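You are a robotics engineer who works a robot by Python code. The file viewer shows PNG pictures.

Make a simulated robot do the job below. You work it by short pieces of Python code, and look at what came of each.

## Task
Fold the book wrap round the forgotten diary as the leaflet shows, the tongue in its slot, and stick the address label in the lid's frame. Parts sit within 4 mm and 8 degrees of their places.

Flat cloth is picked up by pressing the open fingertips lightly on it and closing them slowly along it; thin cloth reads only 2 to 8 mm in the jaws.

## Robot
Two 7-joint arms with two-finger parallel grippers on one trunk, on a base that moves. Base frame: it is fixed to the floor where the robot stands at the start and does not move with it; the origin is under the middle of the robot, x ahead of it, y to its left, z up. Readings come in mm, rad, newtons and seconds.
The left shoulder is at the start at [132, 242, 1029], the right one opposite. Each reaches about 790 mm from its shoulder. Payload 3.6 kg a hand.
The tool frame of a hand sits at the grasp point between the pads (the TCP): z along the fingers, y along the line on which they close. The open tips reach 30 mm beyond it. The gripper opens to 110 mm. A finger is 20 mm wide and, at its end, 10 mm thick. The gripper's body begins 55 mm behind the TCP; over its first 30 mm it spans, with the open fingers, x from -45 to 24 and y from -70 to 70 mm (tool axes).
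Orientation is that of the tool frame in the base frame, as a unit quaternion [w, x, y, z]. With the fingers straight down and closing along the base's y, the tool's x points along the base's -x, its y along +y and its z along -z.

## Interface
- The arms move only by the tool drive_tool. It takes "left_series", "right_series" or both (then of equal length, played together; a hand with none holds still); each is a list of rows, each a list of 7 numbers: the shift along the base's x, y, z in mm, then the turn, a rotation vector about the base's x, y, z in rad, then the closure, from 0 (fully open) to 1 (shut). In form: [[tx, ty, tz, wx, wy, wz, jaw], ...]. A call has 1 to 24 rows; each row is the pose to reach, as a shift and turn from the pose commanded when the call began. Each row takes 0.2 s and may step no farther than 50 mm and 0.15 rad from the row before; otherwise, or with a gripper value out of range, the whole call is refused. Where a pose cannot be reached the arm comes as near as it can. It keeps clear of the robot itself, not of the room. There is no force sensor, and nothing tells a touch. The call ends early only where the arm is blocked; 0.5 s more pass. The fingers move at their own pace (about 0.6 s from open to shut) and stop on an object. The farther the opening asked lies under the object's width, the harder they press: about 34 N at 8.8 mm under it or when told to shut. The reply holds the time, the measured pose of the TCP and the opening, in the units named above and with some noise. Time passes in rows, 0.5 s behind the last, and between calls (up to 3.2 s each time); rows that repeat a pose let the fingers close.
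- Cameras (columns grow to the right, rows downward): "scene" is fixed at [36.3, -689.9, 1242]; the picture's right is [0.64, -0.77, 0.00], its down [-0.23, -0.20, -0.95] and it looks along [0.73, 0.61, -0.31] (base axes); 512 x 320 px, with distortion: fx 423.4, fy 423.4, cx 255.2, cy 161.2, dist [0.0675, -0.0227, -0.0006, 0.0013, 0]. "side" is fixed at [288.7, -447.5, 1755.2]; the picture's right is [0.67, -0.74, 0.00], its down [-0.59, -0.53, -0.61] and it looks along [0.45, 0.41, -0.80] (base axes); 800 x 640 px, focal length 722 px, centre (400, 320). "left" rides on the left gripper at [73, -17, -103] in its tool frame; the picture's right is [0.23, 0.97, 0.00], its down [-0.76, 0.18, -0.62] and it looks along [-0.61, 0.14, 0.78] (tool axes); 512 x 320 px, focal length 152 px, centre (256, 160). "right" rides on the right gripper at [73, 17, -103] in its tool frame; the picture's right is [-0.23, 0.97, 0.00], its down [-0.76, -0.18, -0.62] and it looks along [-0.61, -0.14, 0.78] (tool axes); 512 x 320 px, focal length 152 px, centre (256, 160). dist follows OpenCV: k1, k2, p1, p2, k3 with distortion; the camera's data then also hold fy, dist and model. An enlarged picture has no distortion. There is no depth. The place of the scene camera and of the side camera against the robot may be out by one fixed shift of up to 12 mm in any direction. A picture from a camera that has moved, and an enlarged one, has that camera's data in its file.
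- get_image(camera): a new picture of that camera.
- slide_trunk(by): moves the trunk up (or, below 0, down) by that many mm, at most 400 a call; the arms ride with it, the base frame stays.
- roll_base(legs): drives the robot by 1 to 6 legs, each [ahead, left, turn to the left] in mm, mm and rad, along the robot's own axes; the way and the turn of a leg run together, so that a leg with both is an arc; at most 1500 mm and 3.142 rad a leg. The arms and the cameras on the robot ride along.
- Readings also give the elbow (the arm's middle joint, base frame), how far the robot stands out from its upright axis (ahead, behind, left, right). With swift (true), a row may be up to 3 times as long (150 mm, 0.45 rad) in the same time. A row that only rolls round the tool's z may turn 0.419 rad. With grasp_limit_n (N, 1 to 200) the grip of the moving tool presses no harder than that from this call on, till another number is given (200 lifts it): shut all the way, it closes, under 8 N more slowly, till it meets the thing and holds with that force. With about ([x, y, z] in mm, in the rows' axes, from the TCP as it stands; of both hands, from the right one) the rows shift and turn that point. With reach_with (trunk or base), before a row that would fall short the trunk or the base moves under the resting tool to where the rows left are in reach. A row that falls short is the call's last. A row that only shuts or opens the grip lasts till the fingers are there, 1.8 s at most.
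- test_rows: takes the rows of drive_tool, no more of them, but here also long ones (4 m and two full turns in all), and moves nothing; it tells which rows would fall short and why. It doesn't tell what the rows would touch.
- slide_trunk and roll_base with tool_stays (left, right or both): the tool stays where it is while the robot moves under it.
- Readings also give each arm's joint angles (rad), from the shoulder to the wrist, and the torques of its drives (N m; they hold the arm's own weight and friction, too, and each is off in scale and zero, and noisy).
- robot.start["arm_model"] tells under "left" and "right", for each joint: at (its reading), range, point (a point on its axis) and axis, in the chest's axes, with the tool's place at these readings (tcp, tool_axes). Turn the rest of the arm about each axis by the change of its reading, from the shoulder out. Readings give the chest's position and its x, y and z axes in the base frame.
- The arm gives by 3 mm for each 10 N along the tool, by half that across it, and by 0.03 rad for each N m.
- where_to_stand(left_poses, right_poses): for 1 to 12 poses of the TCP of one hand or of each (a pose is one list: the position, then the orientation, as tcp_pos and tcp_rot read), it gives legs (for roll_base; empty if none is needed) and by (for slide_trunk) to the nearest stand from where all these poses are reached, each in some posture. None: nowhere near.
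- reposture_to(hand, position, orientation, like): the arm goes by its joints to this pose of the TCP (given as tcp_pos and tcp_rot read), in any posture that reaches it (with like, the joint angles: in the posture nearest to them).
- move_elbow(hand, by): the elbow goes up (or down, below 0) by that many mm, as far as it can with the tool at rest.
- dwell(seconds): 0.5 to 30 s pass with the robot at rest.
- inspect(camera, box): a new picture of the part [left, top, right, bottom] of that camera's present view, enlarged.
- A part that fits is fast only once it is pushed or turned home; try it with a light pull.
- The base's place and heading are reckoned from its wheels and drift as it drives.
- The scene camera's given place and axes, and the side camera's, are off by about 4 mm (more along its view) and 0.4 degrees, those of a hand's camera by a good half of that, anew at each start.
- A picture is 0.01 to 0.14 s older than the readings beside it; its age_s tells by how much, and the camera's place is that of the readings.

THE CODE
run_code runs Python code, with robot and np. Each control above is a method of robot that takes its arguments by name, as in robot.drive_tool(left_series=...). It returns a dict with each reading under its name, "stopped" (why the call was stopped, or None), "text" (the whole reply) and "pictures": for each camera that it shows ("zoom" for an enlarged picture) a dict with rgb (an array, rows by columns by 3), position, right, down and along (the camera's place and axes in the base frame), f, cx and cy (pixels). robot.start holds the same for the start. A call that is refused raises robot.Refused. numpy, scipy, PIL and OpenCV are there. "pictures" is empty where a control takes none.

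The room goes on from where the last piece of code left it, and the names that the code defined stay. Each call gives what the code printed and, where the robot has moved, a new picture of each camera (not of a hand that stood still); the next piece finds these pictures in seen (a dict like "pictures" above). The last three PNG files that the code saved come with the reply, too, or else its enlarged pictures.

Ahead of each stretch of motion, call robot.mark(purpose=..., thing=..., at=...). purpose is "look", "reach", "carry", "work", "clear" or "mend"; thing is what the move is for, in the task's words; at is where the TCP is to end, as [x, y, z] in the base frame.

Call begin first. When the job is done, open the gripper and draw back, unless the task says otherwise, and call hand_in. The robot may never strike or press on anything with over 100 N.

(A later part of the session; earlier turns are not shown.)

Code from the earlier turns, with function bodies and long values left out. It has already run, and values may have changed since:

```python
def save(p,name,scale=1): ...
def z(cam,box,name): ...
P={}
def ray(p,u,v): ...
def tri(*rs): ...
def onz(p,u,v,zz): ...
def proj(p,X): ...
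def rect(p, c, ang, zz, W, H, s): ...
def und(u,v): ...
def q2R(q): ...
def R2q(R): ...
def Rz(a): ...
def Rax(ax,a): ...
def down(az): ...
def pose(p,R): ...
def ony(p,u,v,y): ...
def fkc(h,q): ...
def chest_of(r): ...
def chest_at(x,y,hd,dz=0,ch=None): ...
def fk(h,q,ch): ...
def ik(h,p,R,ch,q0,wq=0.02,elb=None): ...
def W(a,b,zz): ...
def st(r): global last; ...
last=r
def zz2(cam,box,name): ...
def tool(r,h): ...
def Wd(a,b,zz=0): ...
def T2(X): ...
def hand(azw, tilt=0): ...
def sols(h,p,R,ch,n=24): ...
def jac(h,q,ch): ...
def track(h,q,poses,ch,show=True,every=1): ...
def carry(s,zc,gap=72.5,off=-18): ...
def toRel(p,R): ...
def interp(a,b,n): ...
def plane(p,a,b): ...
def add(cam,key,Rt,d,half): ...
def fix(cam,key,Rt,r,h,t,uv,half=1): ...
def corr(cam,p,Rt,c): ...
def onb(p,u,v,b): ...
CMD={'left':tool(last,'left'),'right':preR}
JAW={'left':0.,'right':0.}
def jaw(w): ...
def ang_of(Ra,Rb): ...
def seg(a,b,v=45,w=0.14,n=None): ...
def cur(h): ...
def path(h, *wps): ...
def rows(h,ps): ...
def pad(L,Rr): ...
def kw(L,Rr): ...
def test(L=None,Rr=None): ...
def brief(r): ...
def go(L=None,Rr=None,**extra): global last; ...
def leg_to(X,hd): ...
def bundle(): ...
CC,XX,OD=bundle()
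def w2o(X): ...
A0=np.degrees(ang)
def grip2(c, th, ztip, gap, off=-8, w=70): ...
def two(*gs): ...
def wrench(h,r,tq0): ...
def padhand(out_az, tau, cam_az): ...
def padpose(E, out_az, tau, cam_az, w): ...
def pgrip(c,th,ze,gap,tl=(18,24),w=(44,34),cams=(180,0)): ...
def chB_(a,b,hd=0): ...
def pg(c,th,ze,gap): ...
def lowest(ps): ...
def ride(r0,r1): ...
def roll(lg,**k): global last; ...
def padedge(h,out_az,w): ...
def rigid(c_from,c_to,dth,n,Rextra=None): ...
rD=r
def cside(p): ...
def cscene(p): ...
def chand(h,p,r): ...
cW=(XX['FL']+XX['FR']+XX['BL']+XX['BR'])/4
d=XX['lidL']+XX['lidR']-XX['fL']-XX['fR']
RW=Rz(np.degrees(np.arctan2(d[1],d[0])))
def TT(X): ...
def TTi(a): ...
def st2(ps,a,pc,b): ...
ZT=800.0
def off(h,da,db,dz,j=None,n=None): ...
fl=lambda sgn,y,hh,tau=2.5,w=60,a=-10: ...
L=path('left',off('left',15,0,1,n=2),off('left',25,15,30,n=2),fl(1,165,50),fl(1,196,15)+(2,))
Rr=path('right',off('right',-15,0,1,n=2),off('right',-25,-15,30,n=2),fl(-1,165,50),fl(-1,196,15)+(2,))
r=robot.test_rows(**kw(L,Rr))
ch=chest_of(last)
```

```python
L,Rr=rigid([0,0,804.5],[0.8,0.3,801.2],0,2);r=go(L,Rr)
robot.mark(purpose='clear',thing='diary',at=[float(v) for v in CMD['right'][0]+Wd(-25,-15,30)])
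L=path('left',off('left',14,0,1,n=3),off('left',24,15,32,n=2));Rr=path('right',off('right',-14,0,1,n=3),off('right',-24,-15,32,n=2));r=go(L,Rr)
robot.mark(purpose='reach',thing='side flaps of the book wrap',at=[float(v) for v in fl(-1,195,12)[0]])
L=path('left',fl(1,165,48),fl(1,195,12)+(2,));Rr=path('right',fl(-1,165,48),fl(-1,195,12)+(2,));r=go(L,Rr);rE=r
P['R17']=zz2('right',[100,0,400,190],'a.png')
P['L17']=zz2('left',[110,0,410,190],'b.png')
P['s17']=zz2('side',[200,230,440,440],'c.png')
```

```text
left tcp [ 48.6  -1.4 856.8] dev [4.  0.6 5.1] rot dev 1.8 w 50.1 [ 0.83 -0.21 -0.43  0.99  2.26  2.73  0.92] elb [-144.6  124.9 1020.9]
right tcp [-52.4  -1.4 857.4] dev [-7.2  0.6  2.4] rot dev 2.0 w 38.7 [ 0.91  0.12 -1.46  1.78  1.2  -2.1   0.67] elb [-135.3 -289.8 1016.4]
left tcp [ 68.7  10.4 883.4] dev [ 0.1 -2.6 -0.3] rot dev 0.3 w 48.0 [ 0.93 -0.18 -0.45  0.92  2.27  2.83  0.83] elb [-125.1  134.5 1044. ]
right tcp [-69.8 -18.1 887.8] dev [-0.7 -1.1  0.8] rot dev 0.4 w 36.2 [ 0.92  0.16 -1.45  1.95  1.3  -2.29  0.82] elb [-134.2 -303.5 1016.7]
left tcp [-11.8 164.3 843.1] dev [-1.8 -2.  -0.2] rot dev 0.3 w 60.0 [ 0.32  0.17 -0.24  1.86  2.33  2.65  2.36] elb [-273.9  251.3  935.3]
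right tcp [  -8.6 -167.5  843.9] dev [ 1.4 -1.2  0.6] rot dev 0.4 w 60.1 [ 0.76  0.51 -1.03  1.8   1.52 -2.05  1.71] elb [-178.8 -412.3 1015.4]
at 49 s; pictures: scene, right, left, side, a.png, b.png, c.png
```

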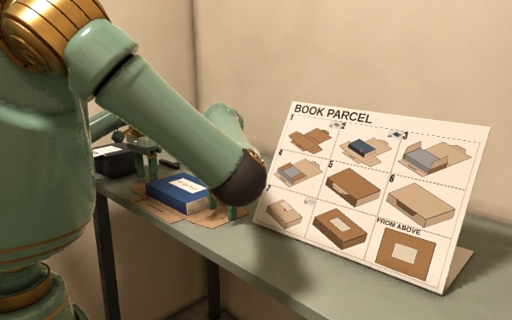

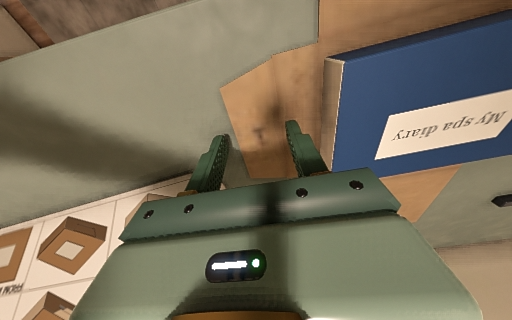

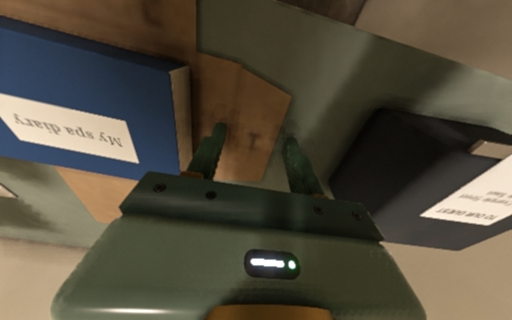

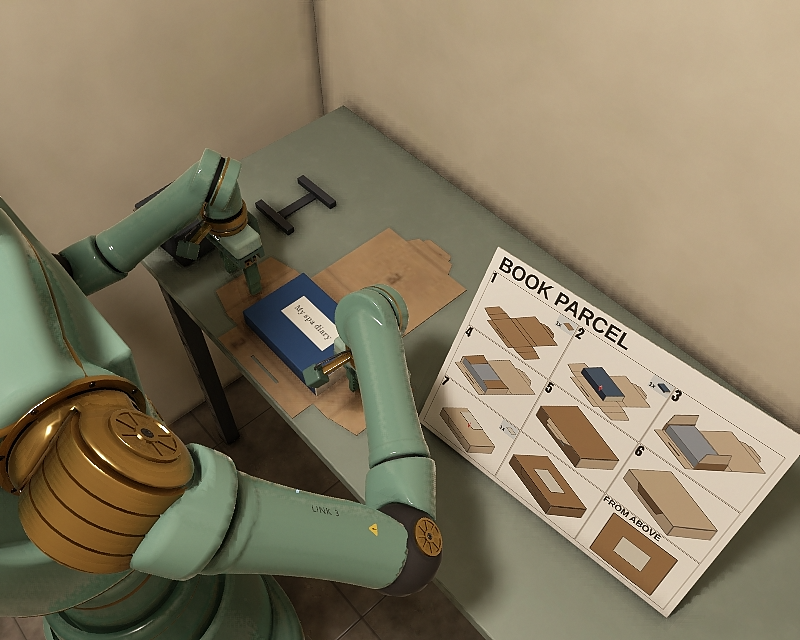

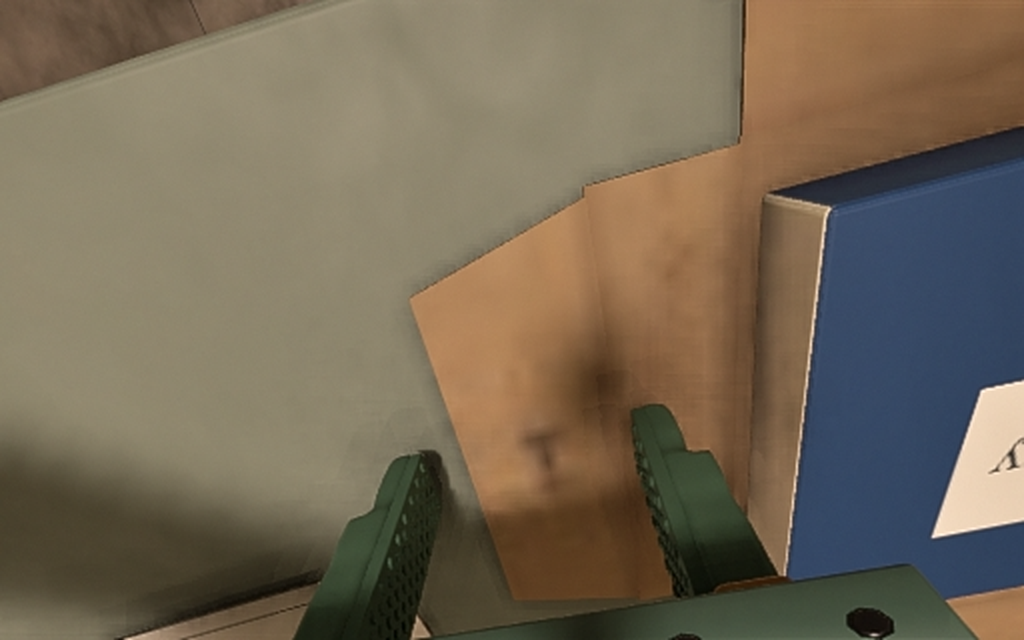

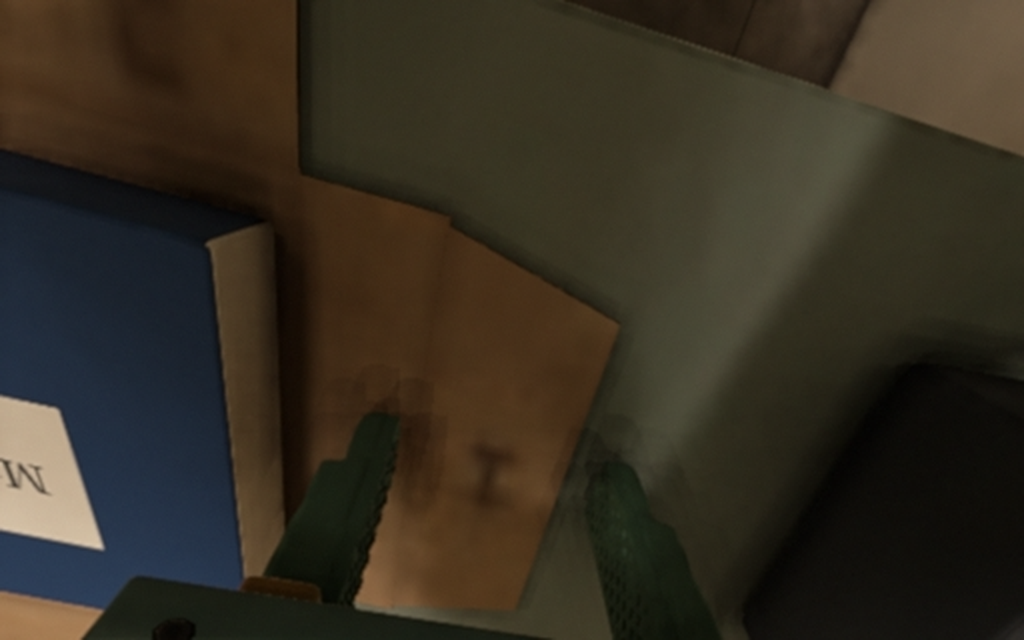

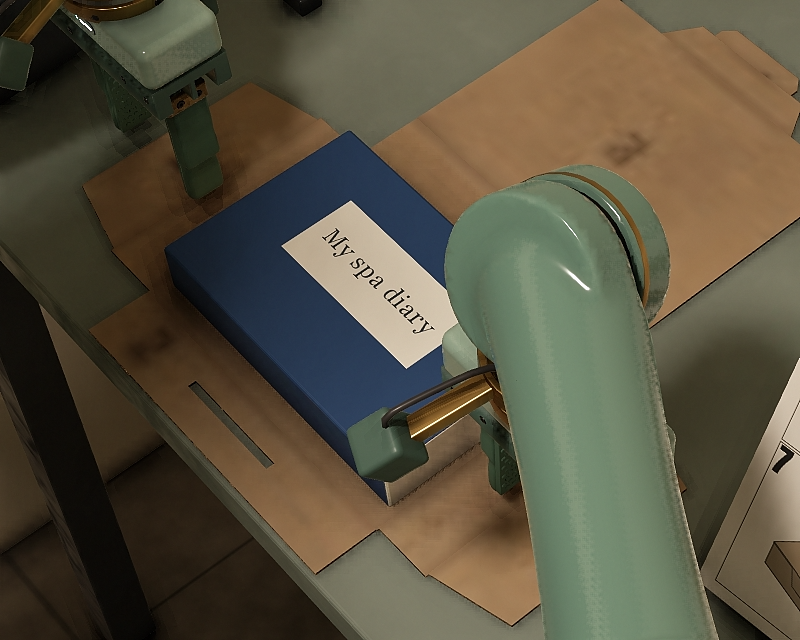

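```python
ZC=801.7
def hz(h,p,r,uv,zz): return T2(onz(chand(h,p,r),uv[0]/2,uv[1]/2,zz))
def sz(p,uv,zz): return TT(onz(cside(p),uv[0],uv[1],zz))
def cz(p,uv,zz): return TT(onz(cscene(p),uv[0]/2,uv[1]/2,zz))
for n,uv,zz in[('FR',(740,143),ZC),('wR',(584,186),ZC),('Rf_f',(410,298),ZC),('Rf_b',(512,600),ZC),('dFRb',(766,196),ZC),('dFRt',(830,209),833.7)]: print('R',n,hz('right',P['R17'],rE,uv,zz))
for n,uv,zz in[('FL',(301,174),ZC),('wL',(450,217),ZC),('Lf_f',(620,325),ZC),('Lf_b',(517,611),ZC),('dFLb',(270,222),ZC),('dFLt',(207,243),833.7)]: print('L',n,hz('left',P['L17'],rE,uv,zz))
for n,uv,zz in[('fL',(89,329),ZC),('fR',(315,573),ZC),('FR',(378,530),ZC),('Rf_f',(512,625),ZC),('Lf_f',(83,185),ZC),('Lf_b',(250,83),ZC),('dFLt',(165,249),833.7),('dBLt',(348,130),833.7),('dFRb',(390,506),ZC)]: print('S',n,sz(P['s17'],uv,zz))
```

```text
R FR [ -71.5 -101.9  801.7]
R wR [ -71.5 -138.4  801.7]
R Rf_f [ -57.6 -187.2  801.7]
R Rf_b [  57.8 -188.4  801.7]
R dFRb [-59.6 -95.3 801.7]
R dFRt [-60.1 -95.9 833.7]
L FL [-69.8  99.8 801.7]
L wL [-69.5 136.  801.7]
L Lf_f [-55.6 185.5 801.7]
L Lf_b [ 59.9 186.3 801.7]
L dFLb [-57.9  92.1 801.7]
L dFLt [-57.9  92.1 833.7]
S fL [-108.7   99.5  801.7]
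S fR [-109.2  -99.3  801.7]
S FR [ -71.2 -100.9  801.7]
S Rf_f [ -56.  -186.2  801.7]
S Lf_f [-55.7 185.3 801.7]
S Lf_b [ 58.9 185.  801.7]
S dFLt [-58.1  92.8 833.7]
S dBLt [ 64.4  94.  833.7]
S dFRb [-58.2 -94.  801.7]
at 49 s; pictures: none, as the robot has not moved
```

```python
def sync(*hs):
    for h in hs: CMD[h]=(tool(last,h)[0],CMD[h][1])
def edge(h,r,out_az):
    p,R=tool(r,h);s=np.sign(R[:,1]@Rz(out_az+A0)[:,0]);return T2(p+R@[0,s*r[h+'_grip_width']/2,30])
sync('left','right')
fr=lambda y,hh,tau=3.2,w=60: fl(-1,101.9+y,hh,tau,w)
robot.mark(purpose='reach',thing='right side flap',at=[float(v) for v in fr(85,0)[0]])
r=go(None,path('right',fr(89.5,2)+(1,),fr(88.5,-1.2)+(1,),fr(84,-1.2)+(2,)));print(edge('right',r,-90))
P['R18']=zz2('right',[180,80,320,170],'a.png')
robot.mark(purpose='work',thing='right side flap',at=[float(v) for v in fr(75.5,30)[0]])
r=go(None,path('right',fr(83,3)+(1,),fr(82,7)+(1,),fr(81,12)+(1,),fr(78.8,20)+(1,),fr(75.5,30)+(1,)));print(edge('right',r,-90))
P['R19']=zz2('right',[100,0,400,190],'b.png')
```

```text
left tcp [-11.5 164.4 843.4] dev [0.3 0.  0.3] rot dev 0.3 w 60.0 [ 0.32  0.17 -0.24  1.86  2.33  2.65  2.36] elb [-275.2  248.8  936.5]
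right tcp [  -9.8 -159.3  831.9] dev [ 0.2 -1.7  1.5] rot dev 0.5 w 60.8 [ 0.74  0.48 -1.04  1.77  1.48 -2.02  1.69] elb [-179.  -400.3 1006.6]
[  -9.7 -188.2  800.5]
left tcp [-11.3 164.9 843.2] dev [0.5 0.6 0.1] rot dev 0.3 w 60.0 [ 0.32  0.17 -0.24  1.86  2.33  2.65  2.36] elb [-275.2  248.8  936.5]
right tcp [ -11.5 -148.5  860.5] dev [-1.5  0.6 -1.1] rot dev 0.2 w 60.0 [ 0.8   0.47 -1.06  1.82  1.58 -2.1   1.79] elb [-166.  -403.4 1020. ]
[ -11.4 -176.7  828.8]
at 51 s; pictures: scene, right, side, a.png, b.png
```

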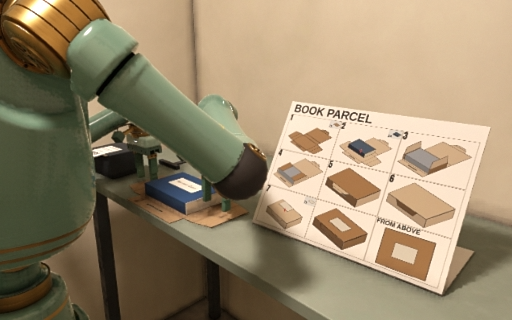

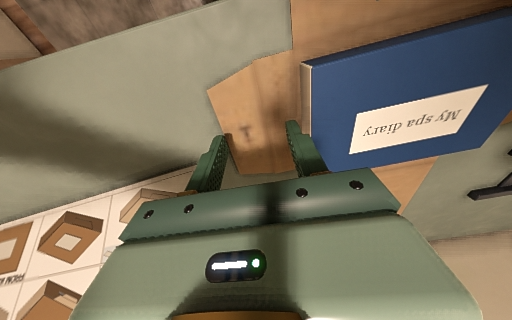

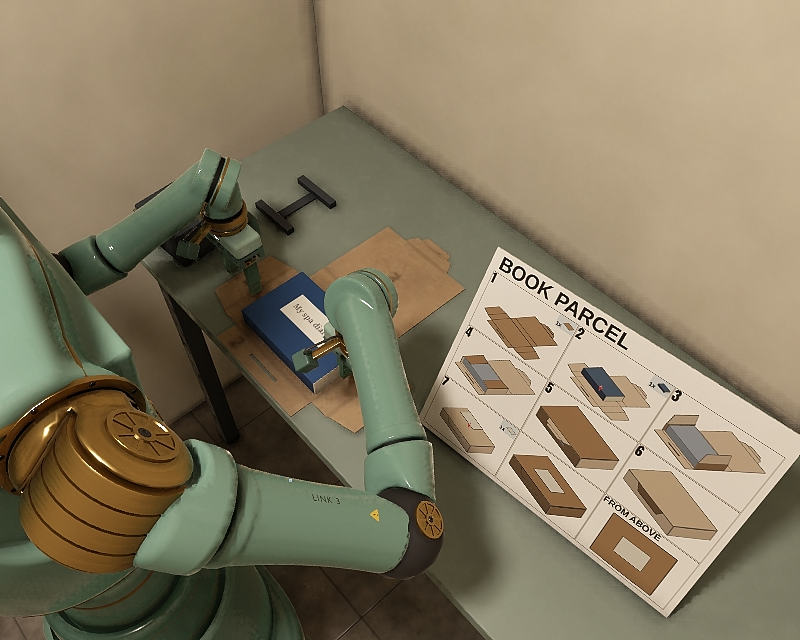

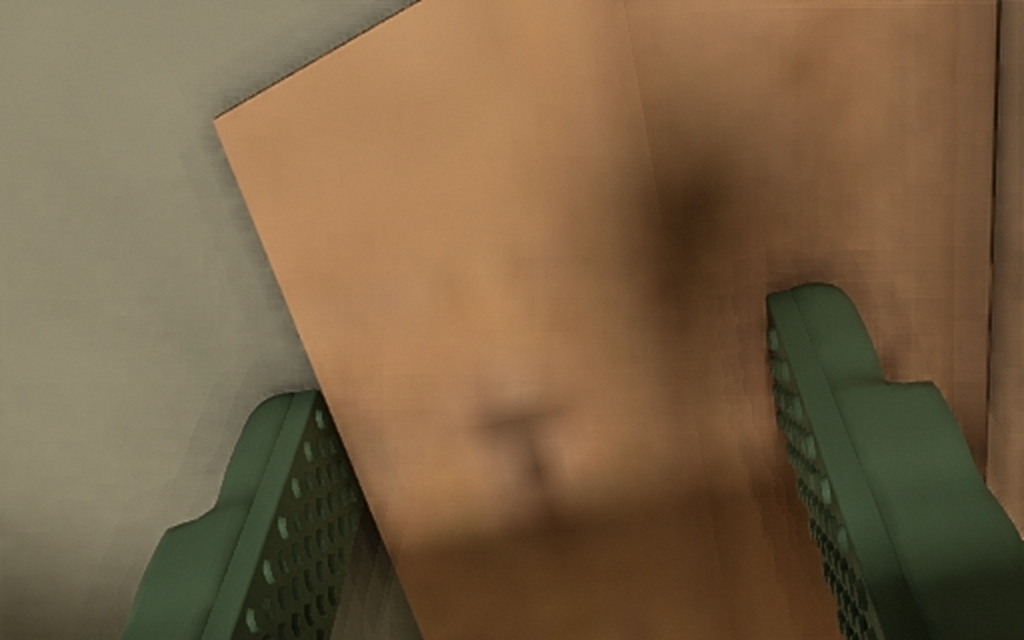

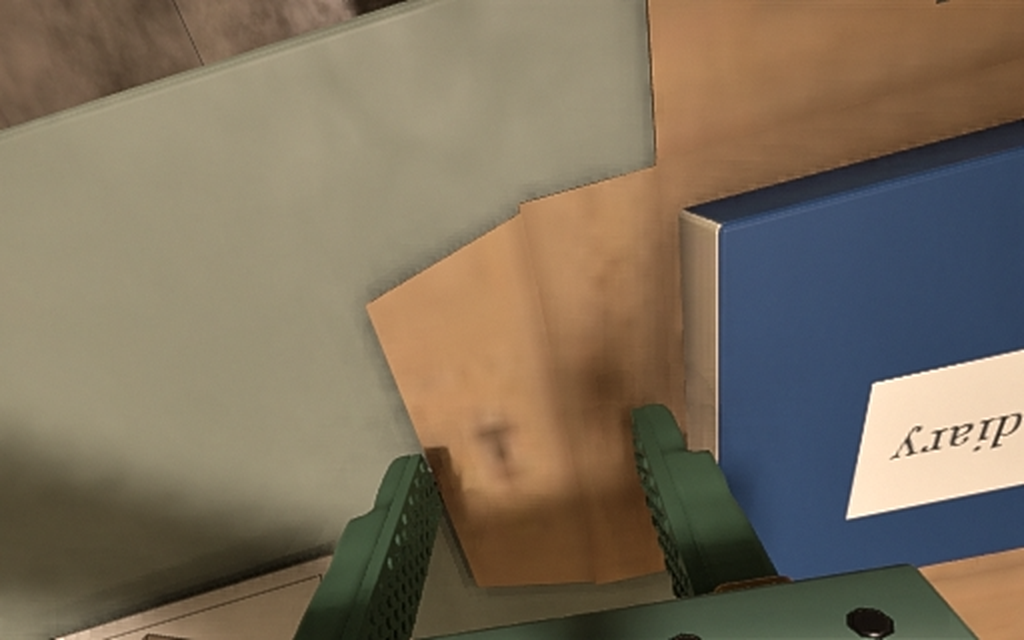

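```python
rF=last
P['s19']=zz2('side',[280,360,400,450],'a.png')
P['c19']=zz2('scene',[170,175,260,235],'b.png')
for n,uv in[('FR',(655,165)),('wR',(520,203)),('Rf_f',(366,305)),('Rf_b',(478,586)),('wRb',(597,583))]:
    print(n,[hz('right',P['R19'],rF,uv,zz) for zz in(ZC,808,815)])
```

```text
FR [array([-72.1, -98.4, 801.7]), array([-72.7, -99.9, 808. ]), array([ -73.3, -101.5,  815. ])]
wR [array([ -71.9, -134.7,  801.7]), array([ -72.5, -134.8,  808. ]), array([ -73.1, -134.9,  815. ])]
Rf_f [array([ -57.6, -184.9,  801.7]), array([ -58.8, -183. ,  808. ]), array([ -60., -181.,  815.])]
Rf_b [array([  59.6, -185.3,  801.7]), array([  54. , -183.4,  808. ]), array([  47.7, -181.4,  815. ])]
wRb [array([  71.9, -134.7,  801.7]), array([  65.8, -134.8,  808. ]), array([  59. , -134.9,  815. ])]
at 51 s; pictures: a.png, b.png
```

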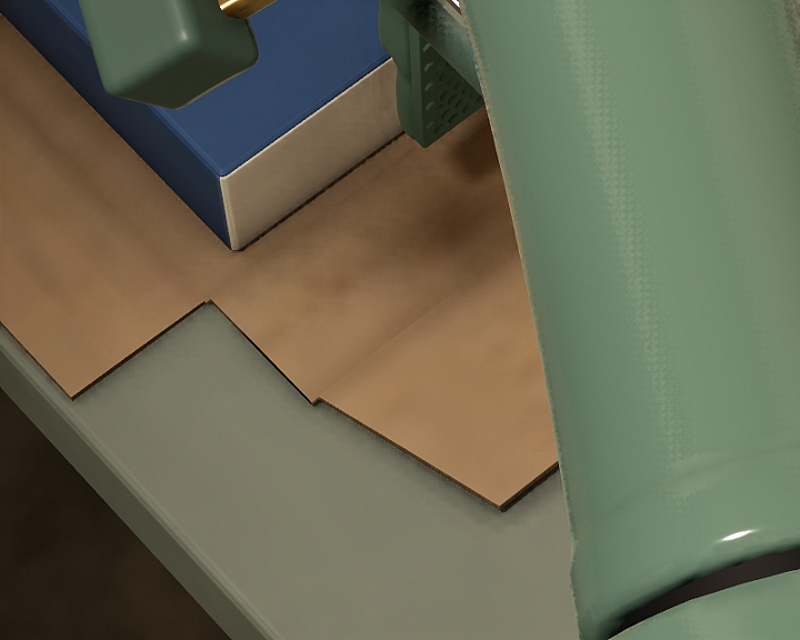

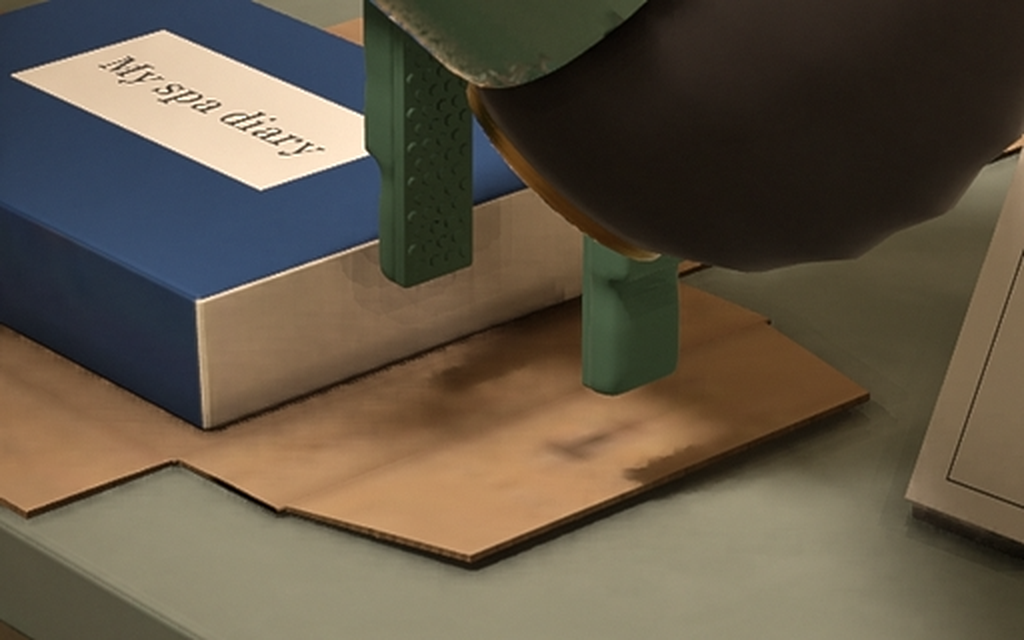

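```python
for n,a,b in[('FR',(209,300),(177,460)),('wR',(313,401),(277,510)),('Rf_f',(502,507),(469,555)),('fR',(73,397),(27,512)),('dFRb',(234,251),(206,429)),('dFRt',(222,178),(197,301))]:
    print(n,*st2(P['s19'],a,P['c19'],b))
P['L19']=zz2('left',[110,0,410,190],'b.png')
for n,uv,zz in[('Rf_b',(870,393),804)]: print(n,cz(P['c19'],uv,zz))
```

```text
FR [-70.7 -96.9 801.8] 0.1
wR [ -69.9 -133.4  802.2] 0.1
Rf_f [ -56.6 -183.4  804.8] 0.2
fR [-109.2  -96.5  802.3] 0.0
dFRb [-58.9 -91.5 803.6] 0.2
dFRt [-58.9 -91.4 834.7] 0.1
Rf_b [  59.6 -182.8  804. ]
at 51 s; pictures: b.png
```

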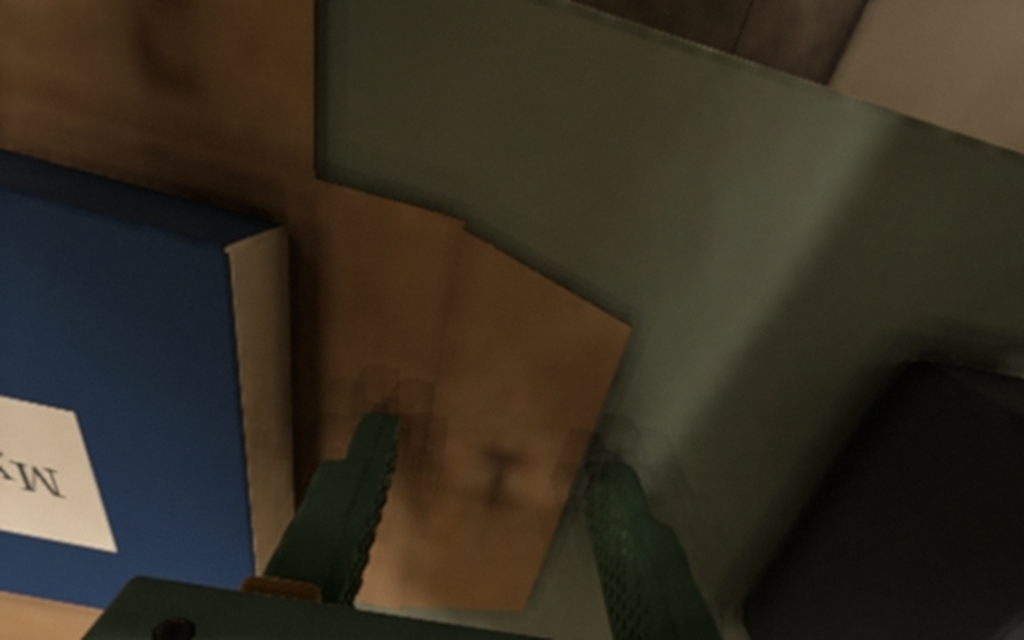

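```python
print(hz('left',P['L19'],last,(632,327),ZC),hz('left',P['L19'],last,(526,611),ZC),hz('left',P['L19'],last,(316,178),ZC))
fr=lambda y,hh,tau=3.2,w=60: fl(-1,98.6+y,hh,tau,w)
flL=lambda y,hh,tau=3.2,w=60: fl(1,103.0+y,hh,tau,w)
robot.mark(purpose='mend',thing='right side flap',at=[float(v) for v in fr(85,1,8)[0]])
L=path('left',flL(88.5,3)+(2,),flL(87,0.8)+(1,),flL(86.2,0.2)+(1,))
Rr=path('right',fr(91,12,6)+(2,),fr(89,1.6,8)+(2,),fr(85.3,1.4,8)+(1,))
r=go(L,Rr);print(edge('left',r,90),edge('right',r,-90))
P['c20']=zz2('scene',[190,185,260,229],'a.png')
robot.mark(purpose='work',thing='right side flap',at=[float(v) for v in fr(82,13,24)[0]])
r=go(None,path('right',fr(84.2,4,12)+(1,),fr(83.3,8,18)+(1,),fr(82,13,24)+(1,)));print(edge('left',r,90),edge('right',r,-90))
P['c21']=zz2('scene',[170,175,260,235],'b.png')
P['R21']=zz2('right',[160,50,360,175],'c.png')
```

```text
[-55.7 189.  801.7] [ 59.5 190.  801.7] [-69.7 103.5 801.7]
left tcp [ -9.4 161.2 831.8] dev [ 0.6  0.2 -0. ] rot dev 0.4 w 60.0 [ 0.3   0.13 -0.21  1.82  2.32  2.59  2.37] elb [-275.3  237.4  934.3]
right tcp [ -12.3 -157.2  834.2] dev [-2.3  1.2 -1.1] rot dev 0.3 w 60.3 [ 0.71  0.51 -1.    1.79  1.48 -1.94  1.61] elb [-189.  -410.2 1008.3]
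[ -9.7 189.6 800.3] [ -12.2 -183.   800.4]
left tcp [ -8.9 161.3 832.1] dev [1.1 0.4 0.3] rot dev 0.7 w 60.9 [ 0.3   0.13 -0.21  1.82  2.32  2.59  2.37] elb [-279.3  235.8  933.4]
right tcp [ -11.6 -164.6  854.2] dev [-1.6  0.8  1.6] rot dev 0.3 w 61.0 [ 0.58  0.61 -0.81  1.85  1.55 -1.69  1.34] elb [-222.6 -445.5 1004.2]
[ -9.2 190.3 800.7] [ -11.4 -180.3  814.4]
at 54 s; pictures: scene, right, left, side, a.png, b.png, c.png
```

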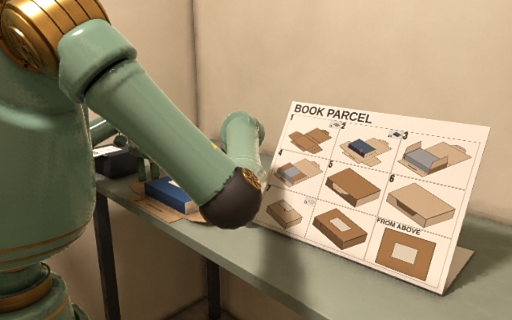

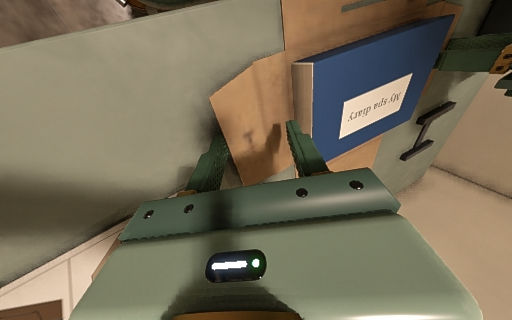

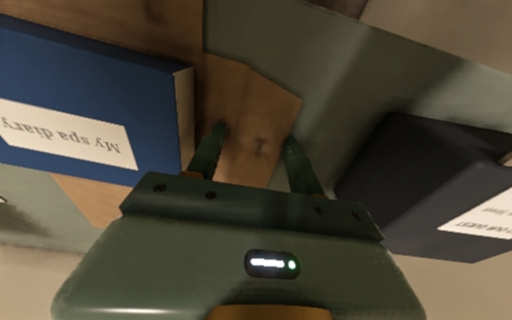

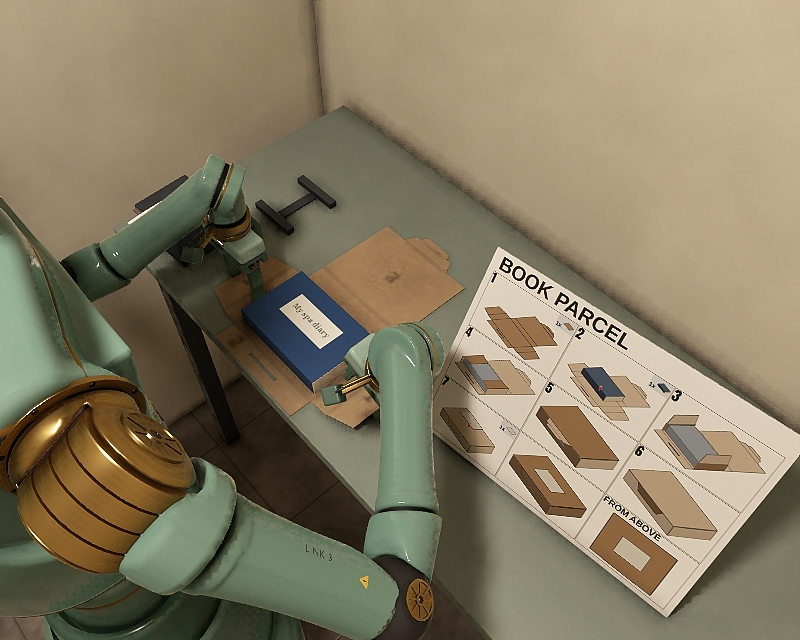

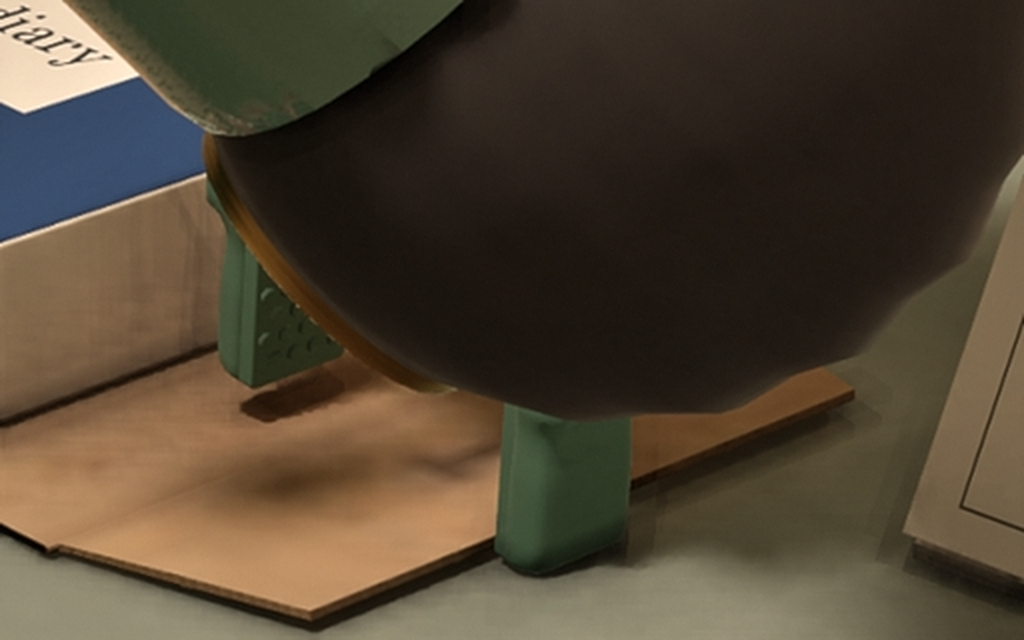

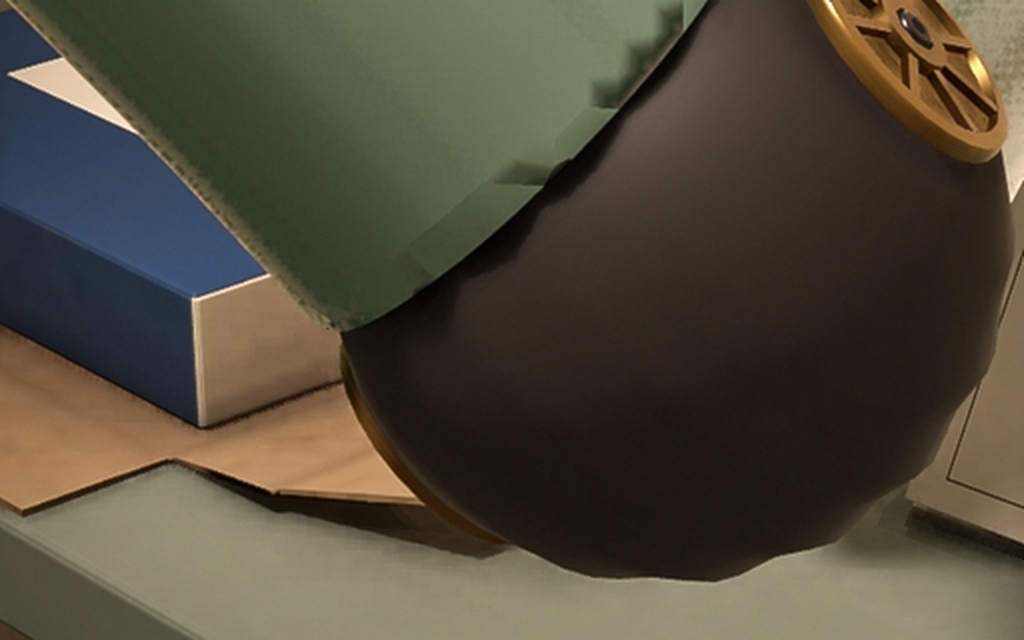

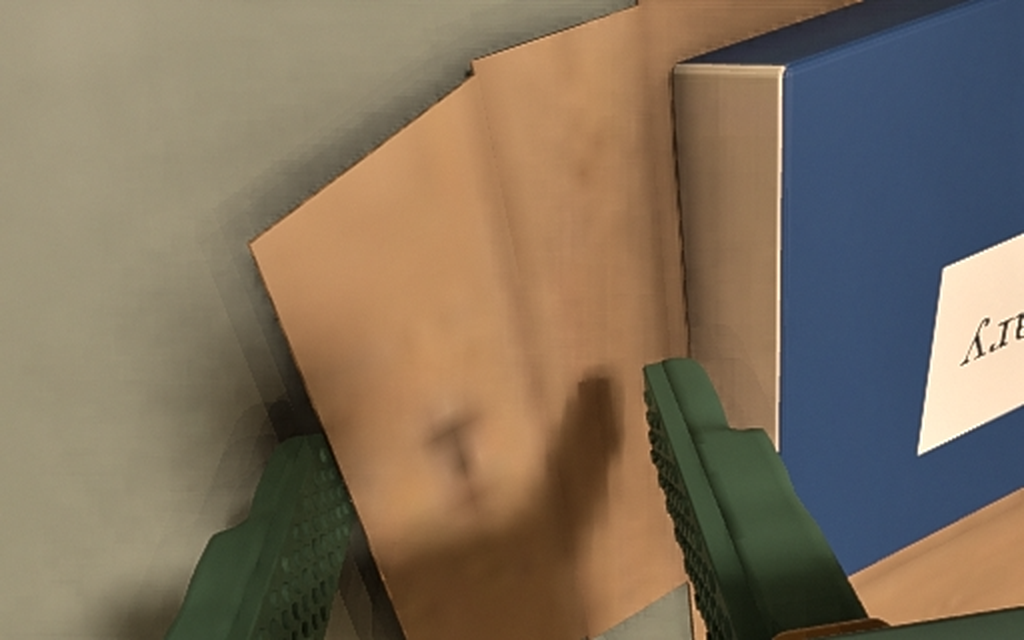

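```python
def arcpt(rad,ph): return rad*np.cos(np.radians(ph)),rad*np.sin(np.radians(ph))
wps=[]
for ph,rad,tau in[(15,83,27),(22,82.5,28),(30,82,28),(39,81.5,26),(49,81,23),(60,80,19),(72,77,14),(84,73,9),(96,71,5)]:
    wps.append(fr(*arcpt(rad,ph),tau)+(1,))
Rr=path('right',*wps)
robot.mark(purpose='work',thing='right side flap',at=[float(v) for v in Rr[-1][0]])
r=go(None,Rr);print(edge('left',r,90),edge('right',r,-90))
P['c22']=zz2('scene',[130,150,260,235],'a.png')
P['R22']=zz2('right',[110,0,410,190],'b.png')
```

```text
left tcp [ -9.  160.9 832.2] dev [ 1.  -0.   0.4] rot dev 0.6 w 60.9 [ 0.3   0.13 -0.21  1.82  2.32  2.58  2.37] elb [-278.7  235.5  936.8]
right tcp [-10.9 -64.8 903.1] dev [-0.9 -0.9 -0. ] rot dev 0.5 w 60.3 [ 0.98  0.28 -1.18  1.75  1.69 -2.13  1.99] elb [-119.3 -342.4 1041.5]
[ -9.2 189.9 800.8] [-10.7 -92.4 870.7]
at 56 s; pictures: scene, right, side, a.png, b.png
```

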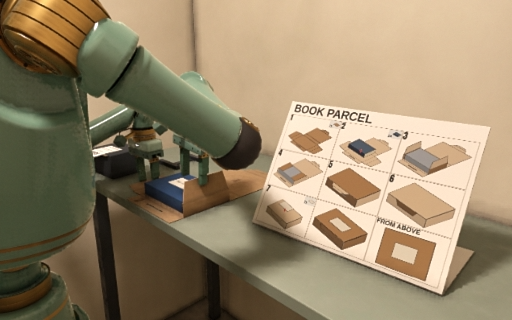

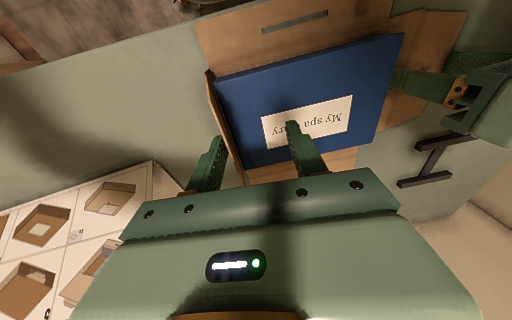

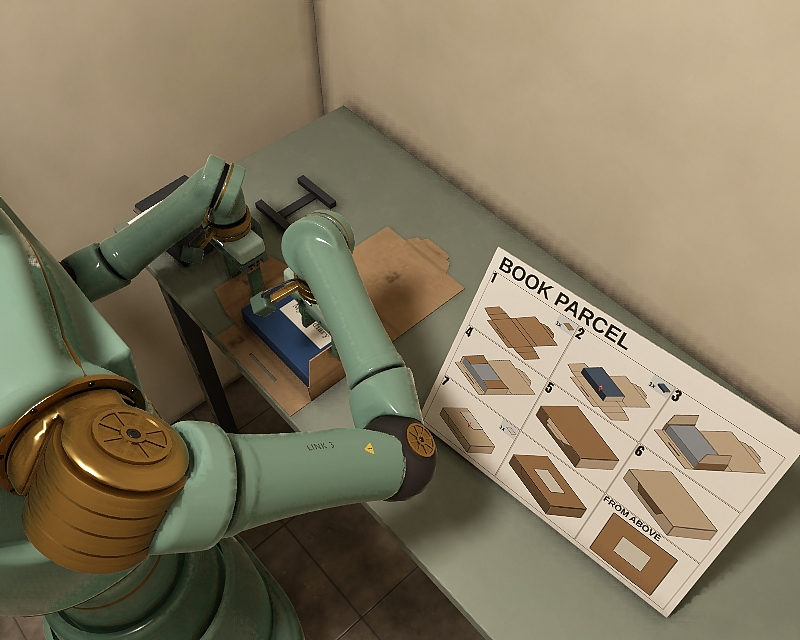

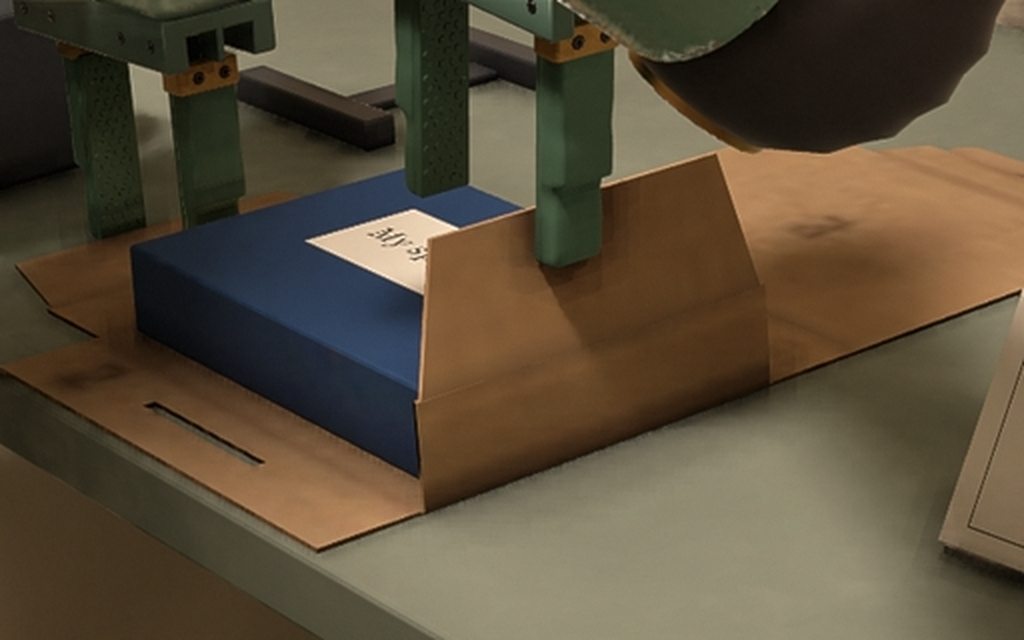

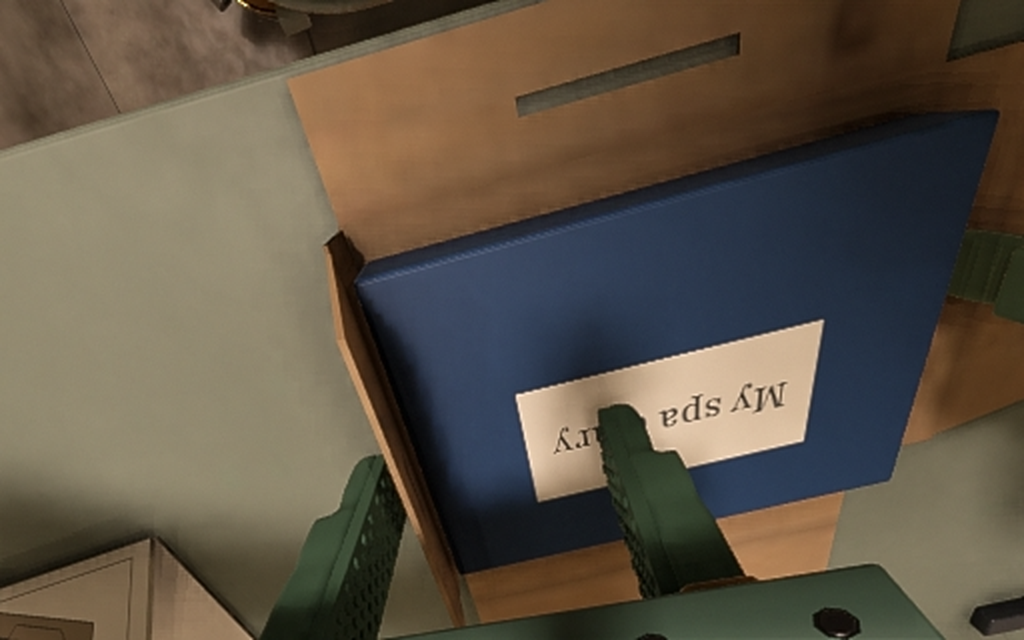

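```python
wps=[fr(y,hh,tau)+(1,) for y,hh,tau in[(-15,69,4),(-23,65.5,3),(-30,60,2),(-35,53,2),(-38,46,2),(-39.5,40,2),(-40,36,2)]]
Rr=path('right',*wps)
robot.mark(purpose='work',thing='right side flap',at=[float(v) for v in Rr[-1][0]])
r=go(None,Rr);print(edge('left',r,90),edge('right',r,-90));rG=r
P['c23']=zz2('scene',[130,150,260,235],'a.png')
P['R23']=zz2('right',[60,0,410,190],'b.png')
P['s23']=zz2('side',[230,290,390,420],'c.png')
```

```text
left tcp [ -9.3 160.9 832.3] dev [ 0.7 -0.   0.5] rot dev 0.4 w 60.9 [ 0.3   0.13 -0.21  1.81  2.32  2.58  2.37] elb [-278.7  235.5  936.8]
right tcp [-11.7 -28.5 869.4] dev [-1.7  1.2  2.4] rot dev 0.6 w 60.4 [ 0.96  0.15 -1.25  1.58  1.57 -2.09  1.96] elb [-121.2 -299.7 1035. ]
[ -9.5 189.8 800.8] [-11.4 -57.8 838.6]
at 58 s; pictures: scene, right, side, a.png, b.png, c.png
```

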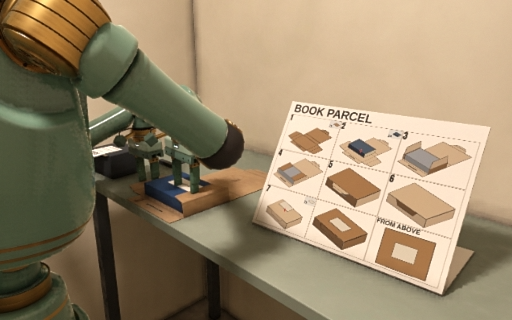

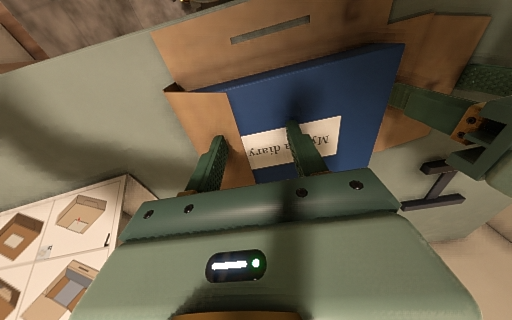

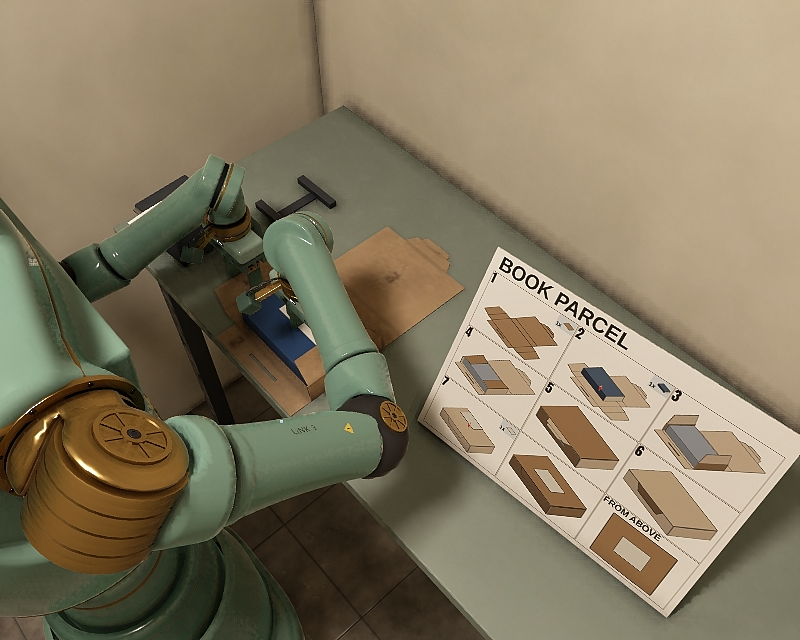

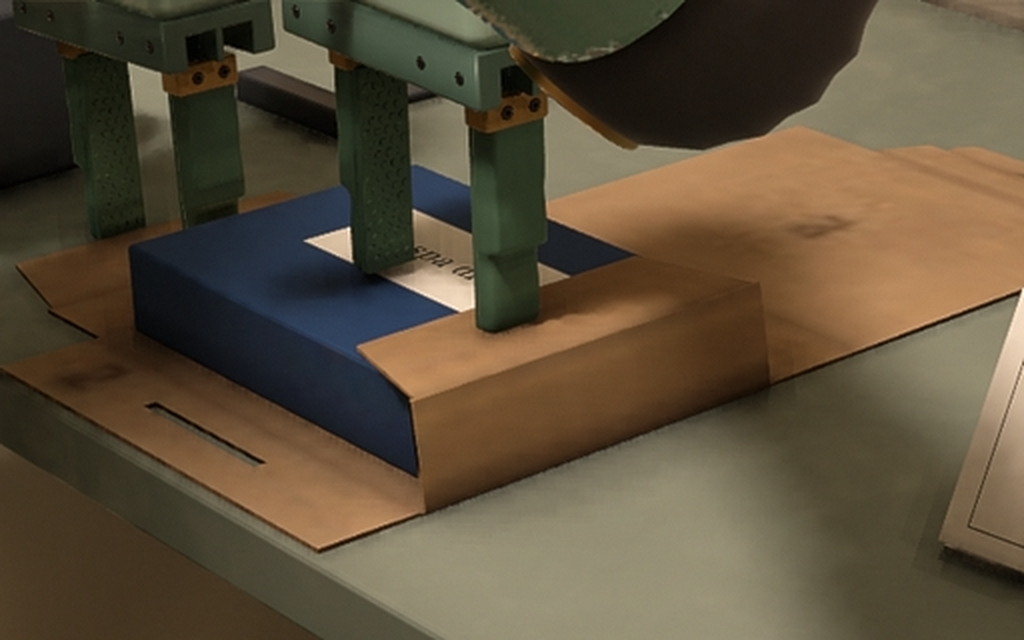

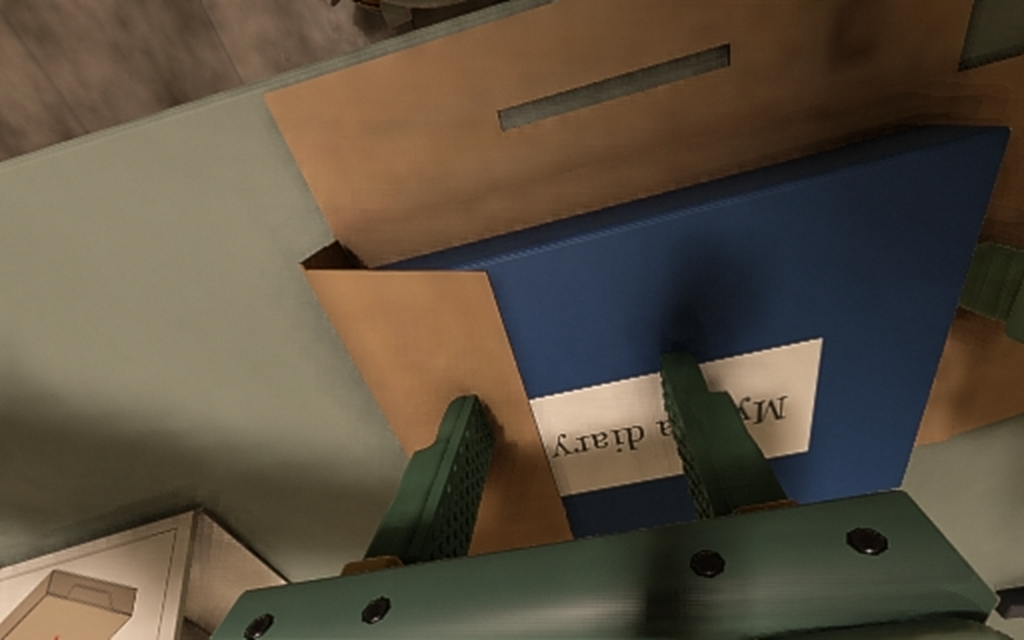

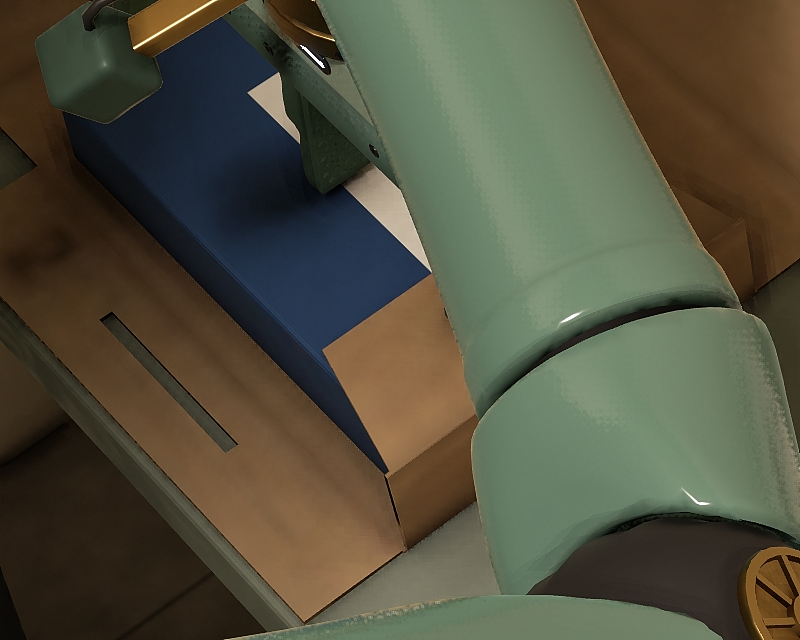

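```python
for n,a,b in[('flapF',(323,350),(357,346)),('wallTop',(388,474),(413,400)),('wallBot',(404,550),(426,513)),('fR',(305,621),(319,549)),('dFLt',(66,113),(129,246)),('title',(247,93),(304,241))]:
    print(n,*st2(P['s23'],a,P['c23'],b))
```

```text
flapF [-56.1 -41.7 837.7] 0.1
wallTop [-68.8 -91.2 838. ] 0.3
wallBot [-70.4 -96.2 801.4] 0.7
fR [-108.9  -95.7  802.2] 0.1
dFLt [-62.7  88.2 838.7] 0.8
title [-12.2  57.2 835.5] 0.2
at 58 s; pictures: none, as the robot has not moved
```

```python
Rr=path('right',fr(-34,50,2)+(1,),fr(-12,68,4)+(1,),fr(30,68,10,40)+(2,))
robot.mark(purpose='clear',thing='right side flap',at=[float(v) for v in Rr[-1][0]])
r=go(None,Rr);rH=r
P['c24']=zz2('scene',[130,150,260,235],'a.png')
P['R24']=zz2('right',[110,0,460,190],'b.png')
P['s24']=zz2('side',[230,290,390,420],'c.png')
```

```text
left tcp [-10.5 161.5 832.2] dev [-0.5  0.5  0.4] rot dev 0.6 w 60.6 [ 0.3   0.13 -0.21  1.82  2.32  2.59  2.37] elb [-279.3  234.2  934.5]
right tcp [  -9.5 -113.   900.7] dev [ 0.5  1.1 -0.3] rot dev 0.4 w 40.4 [ 0.87  0.45 -1.06  1.87  1.66 -2.05  1.84] elb [-150.  -394.4 1031.7]
at 59 s; pictures: scene, right, side, a.png, b.png, c.png
```

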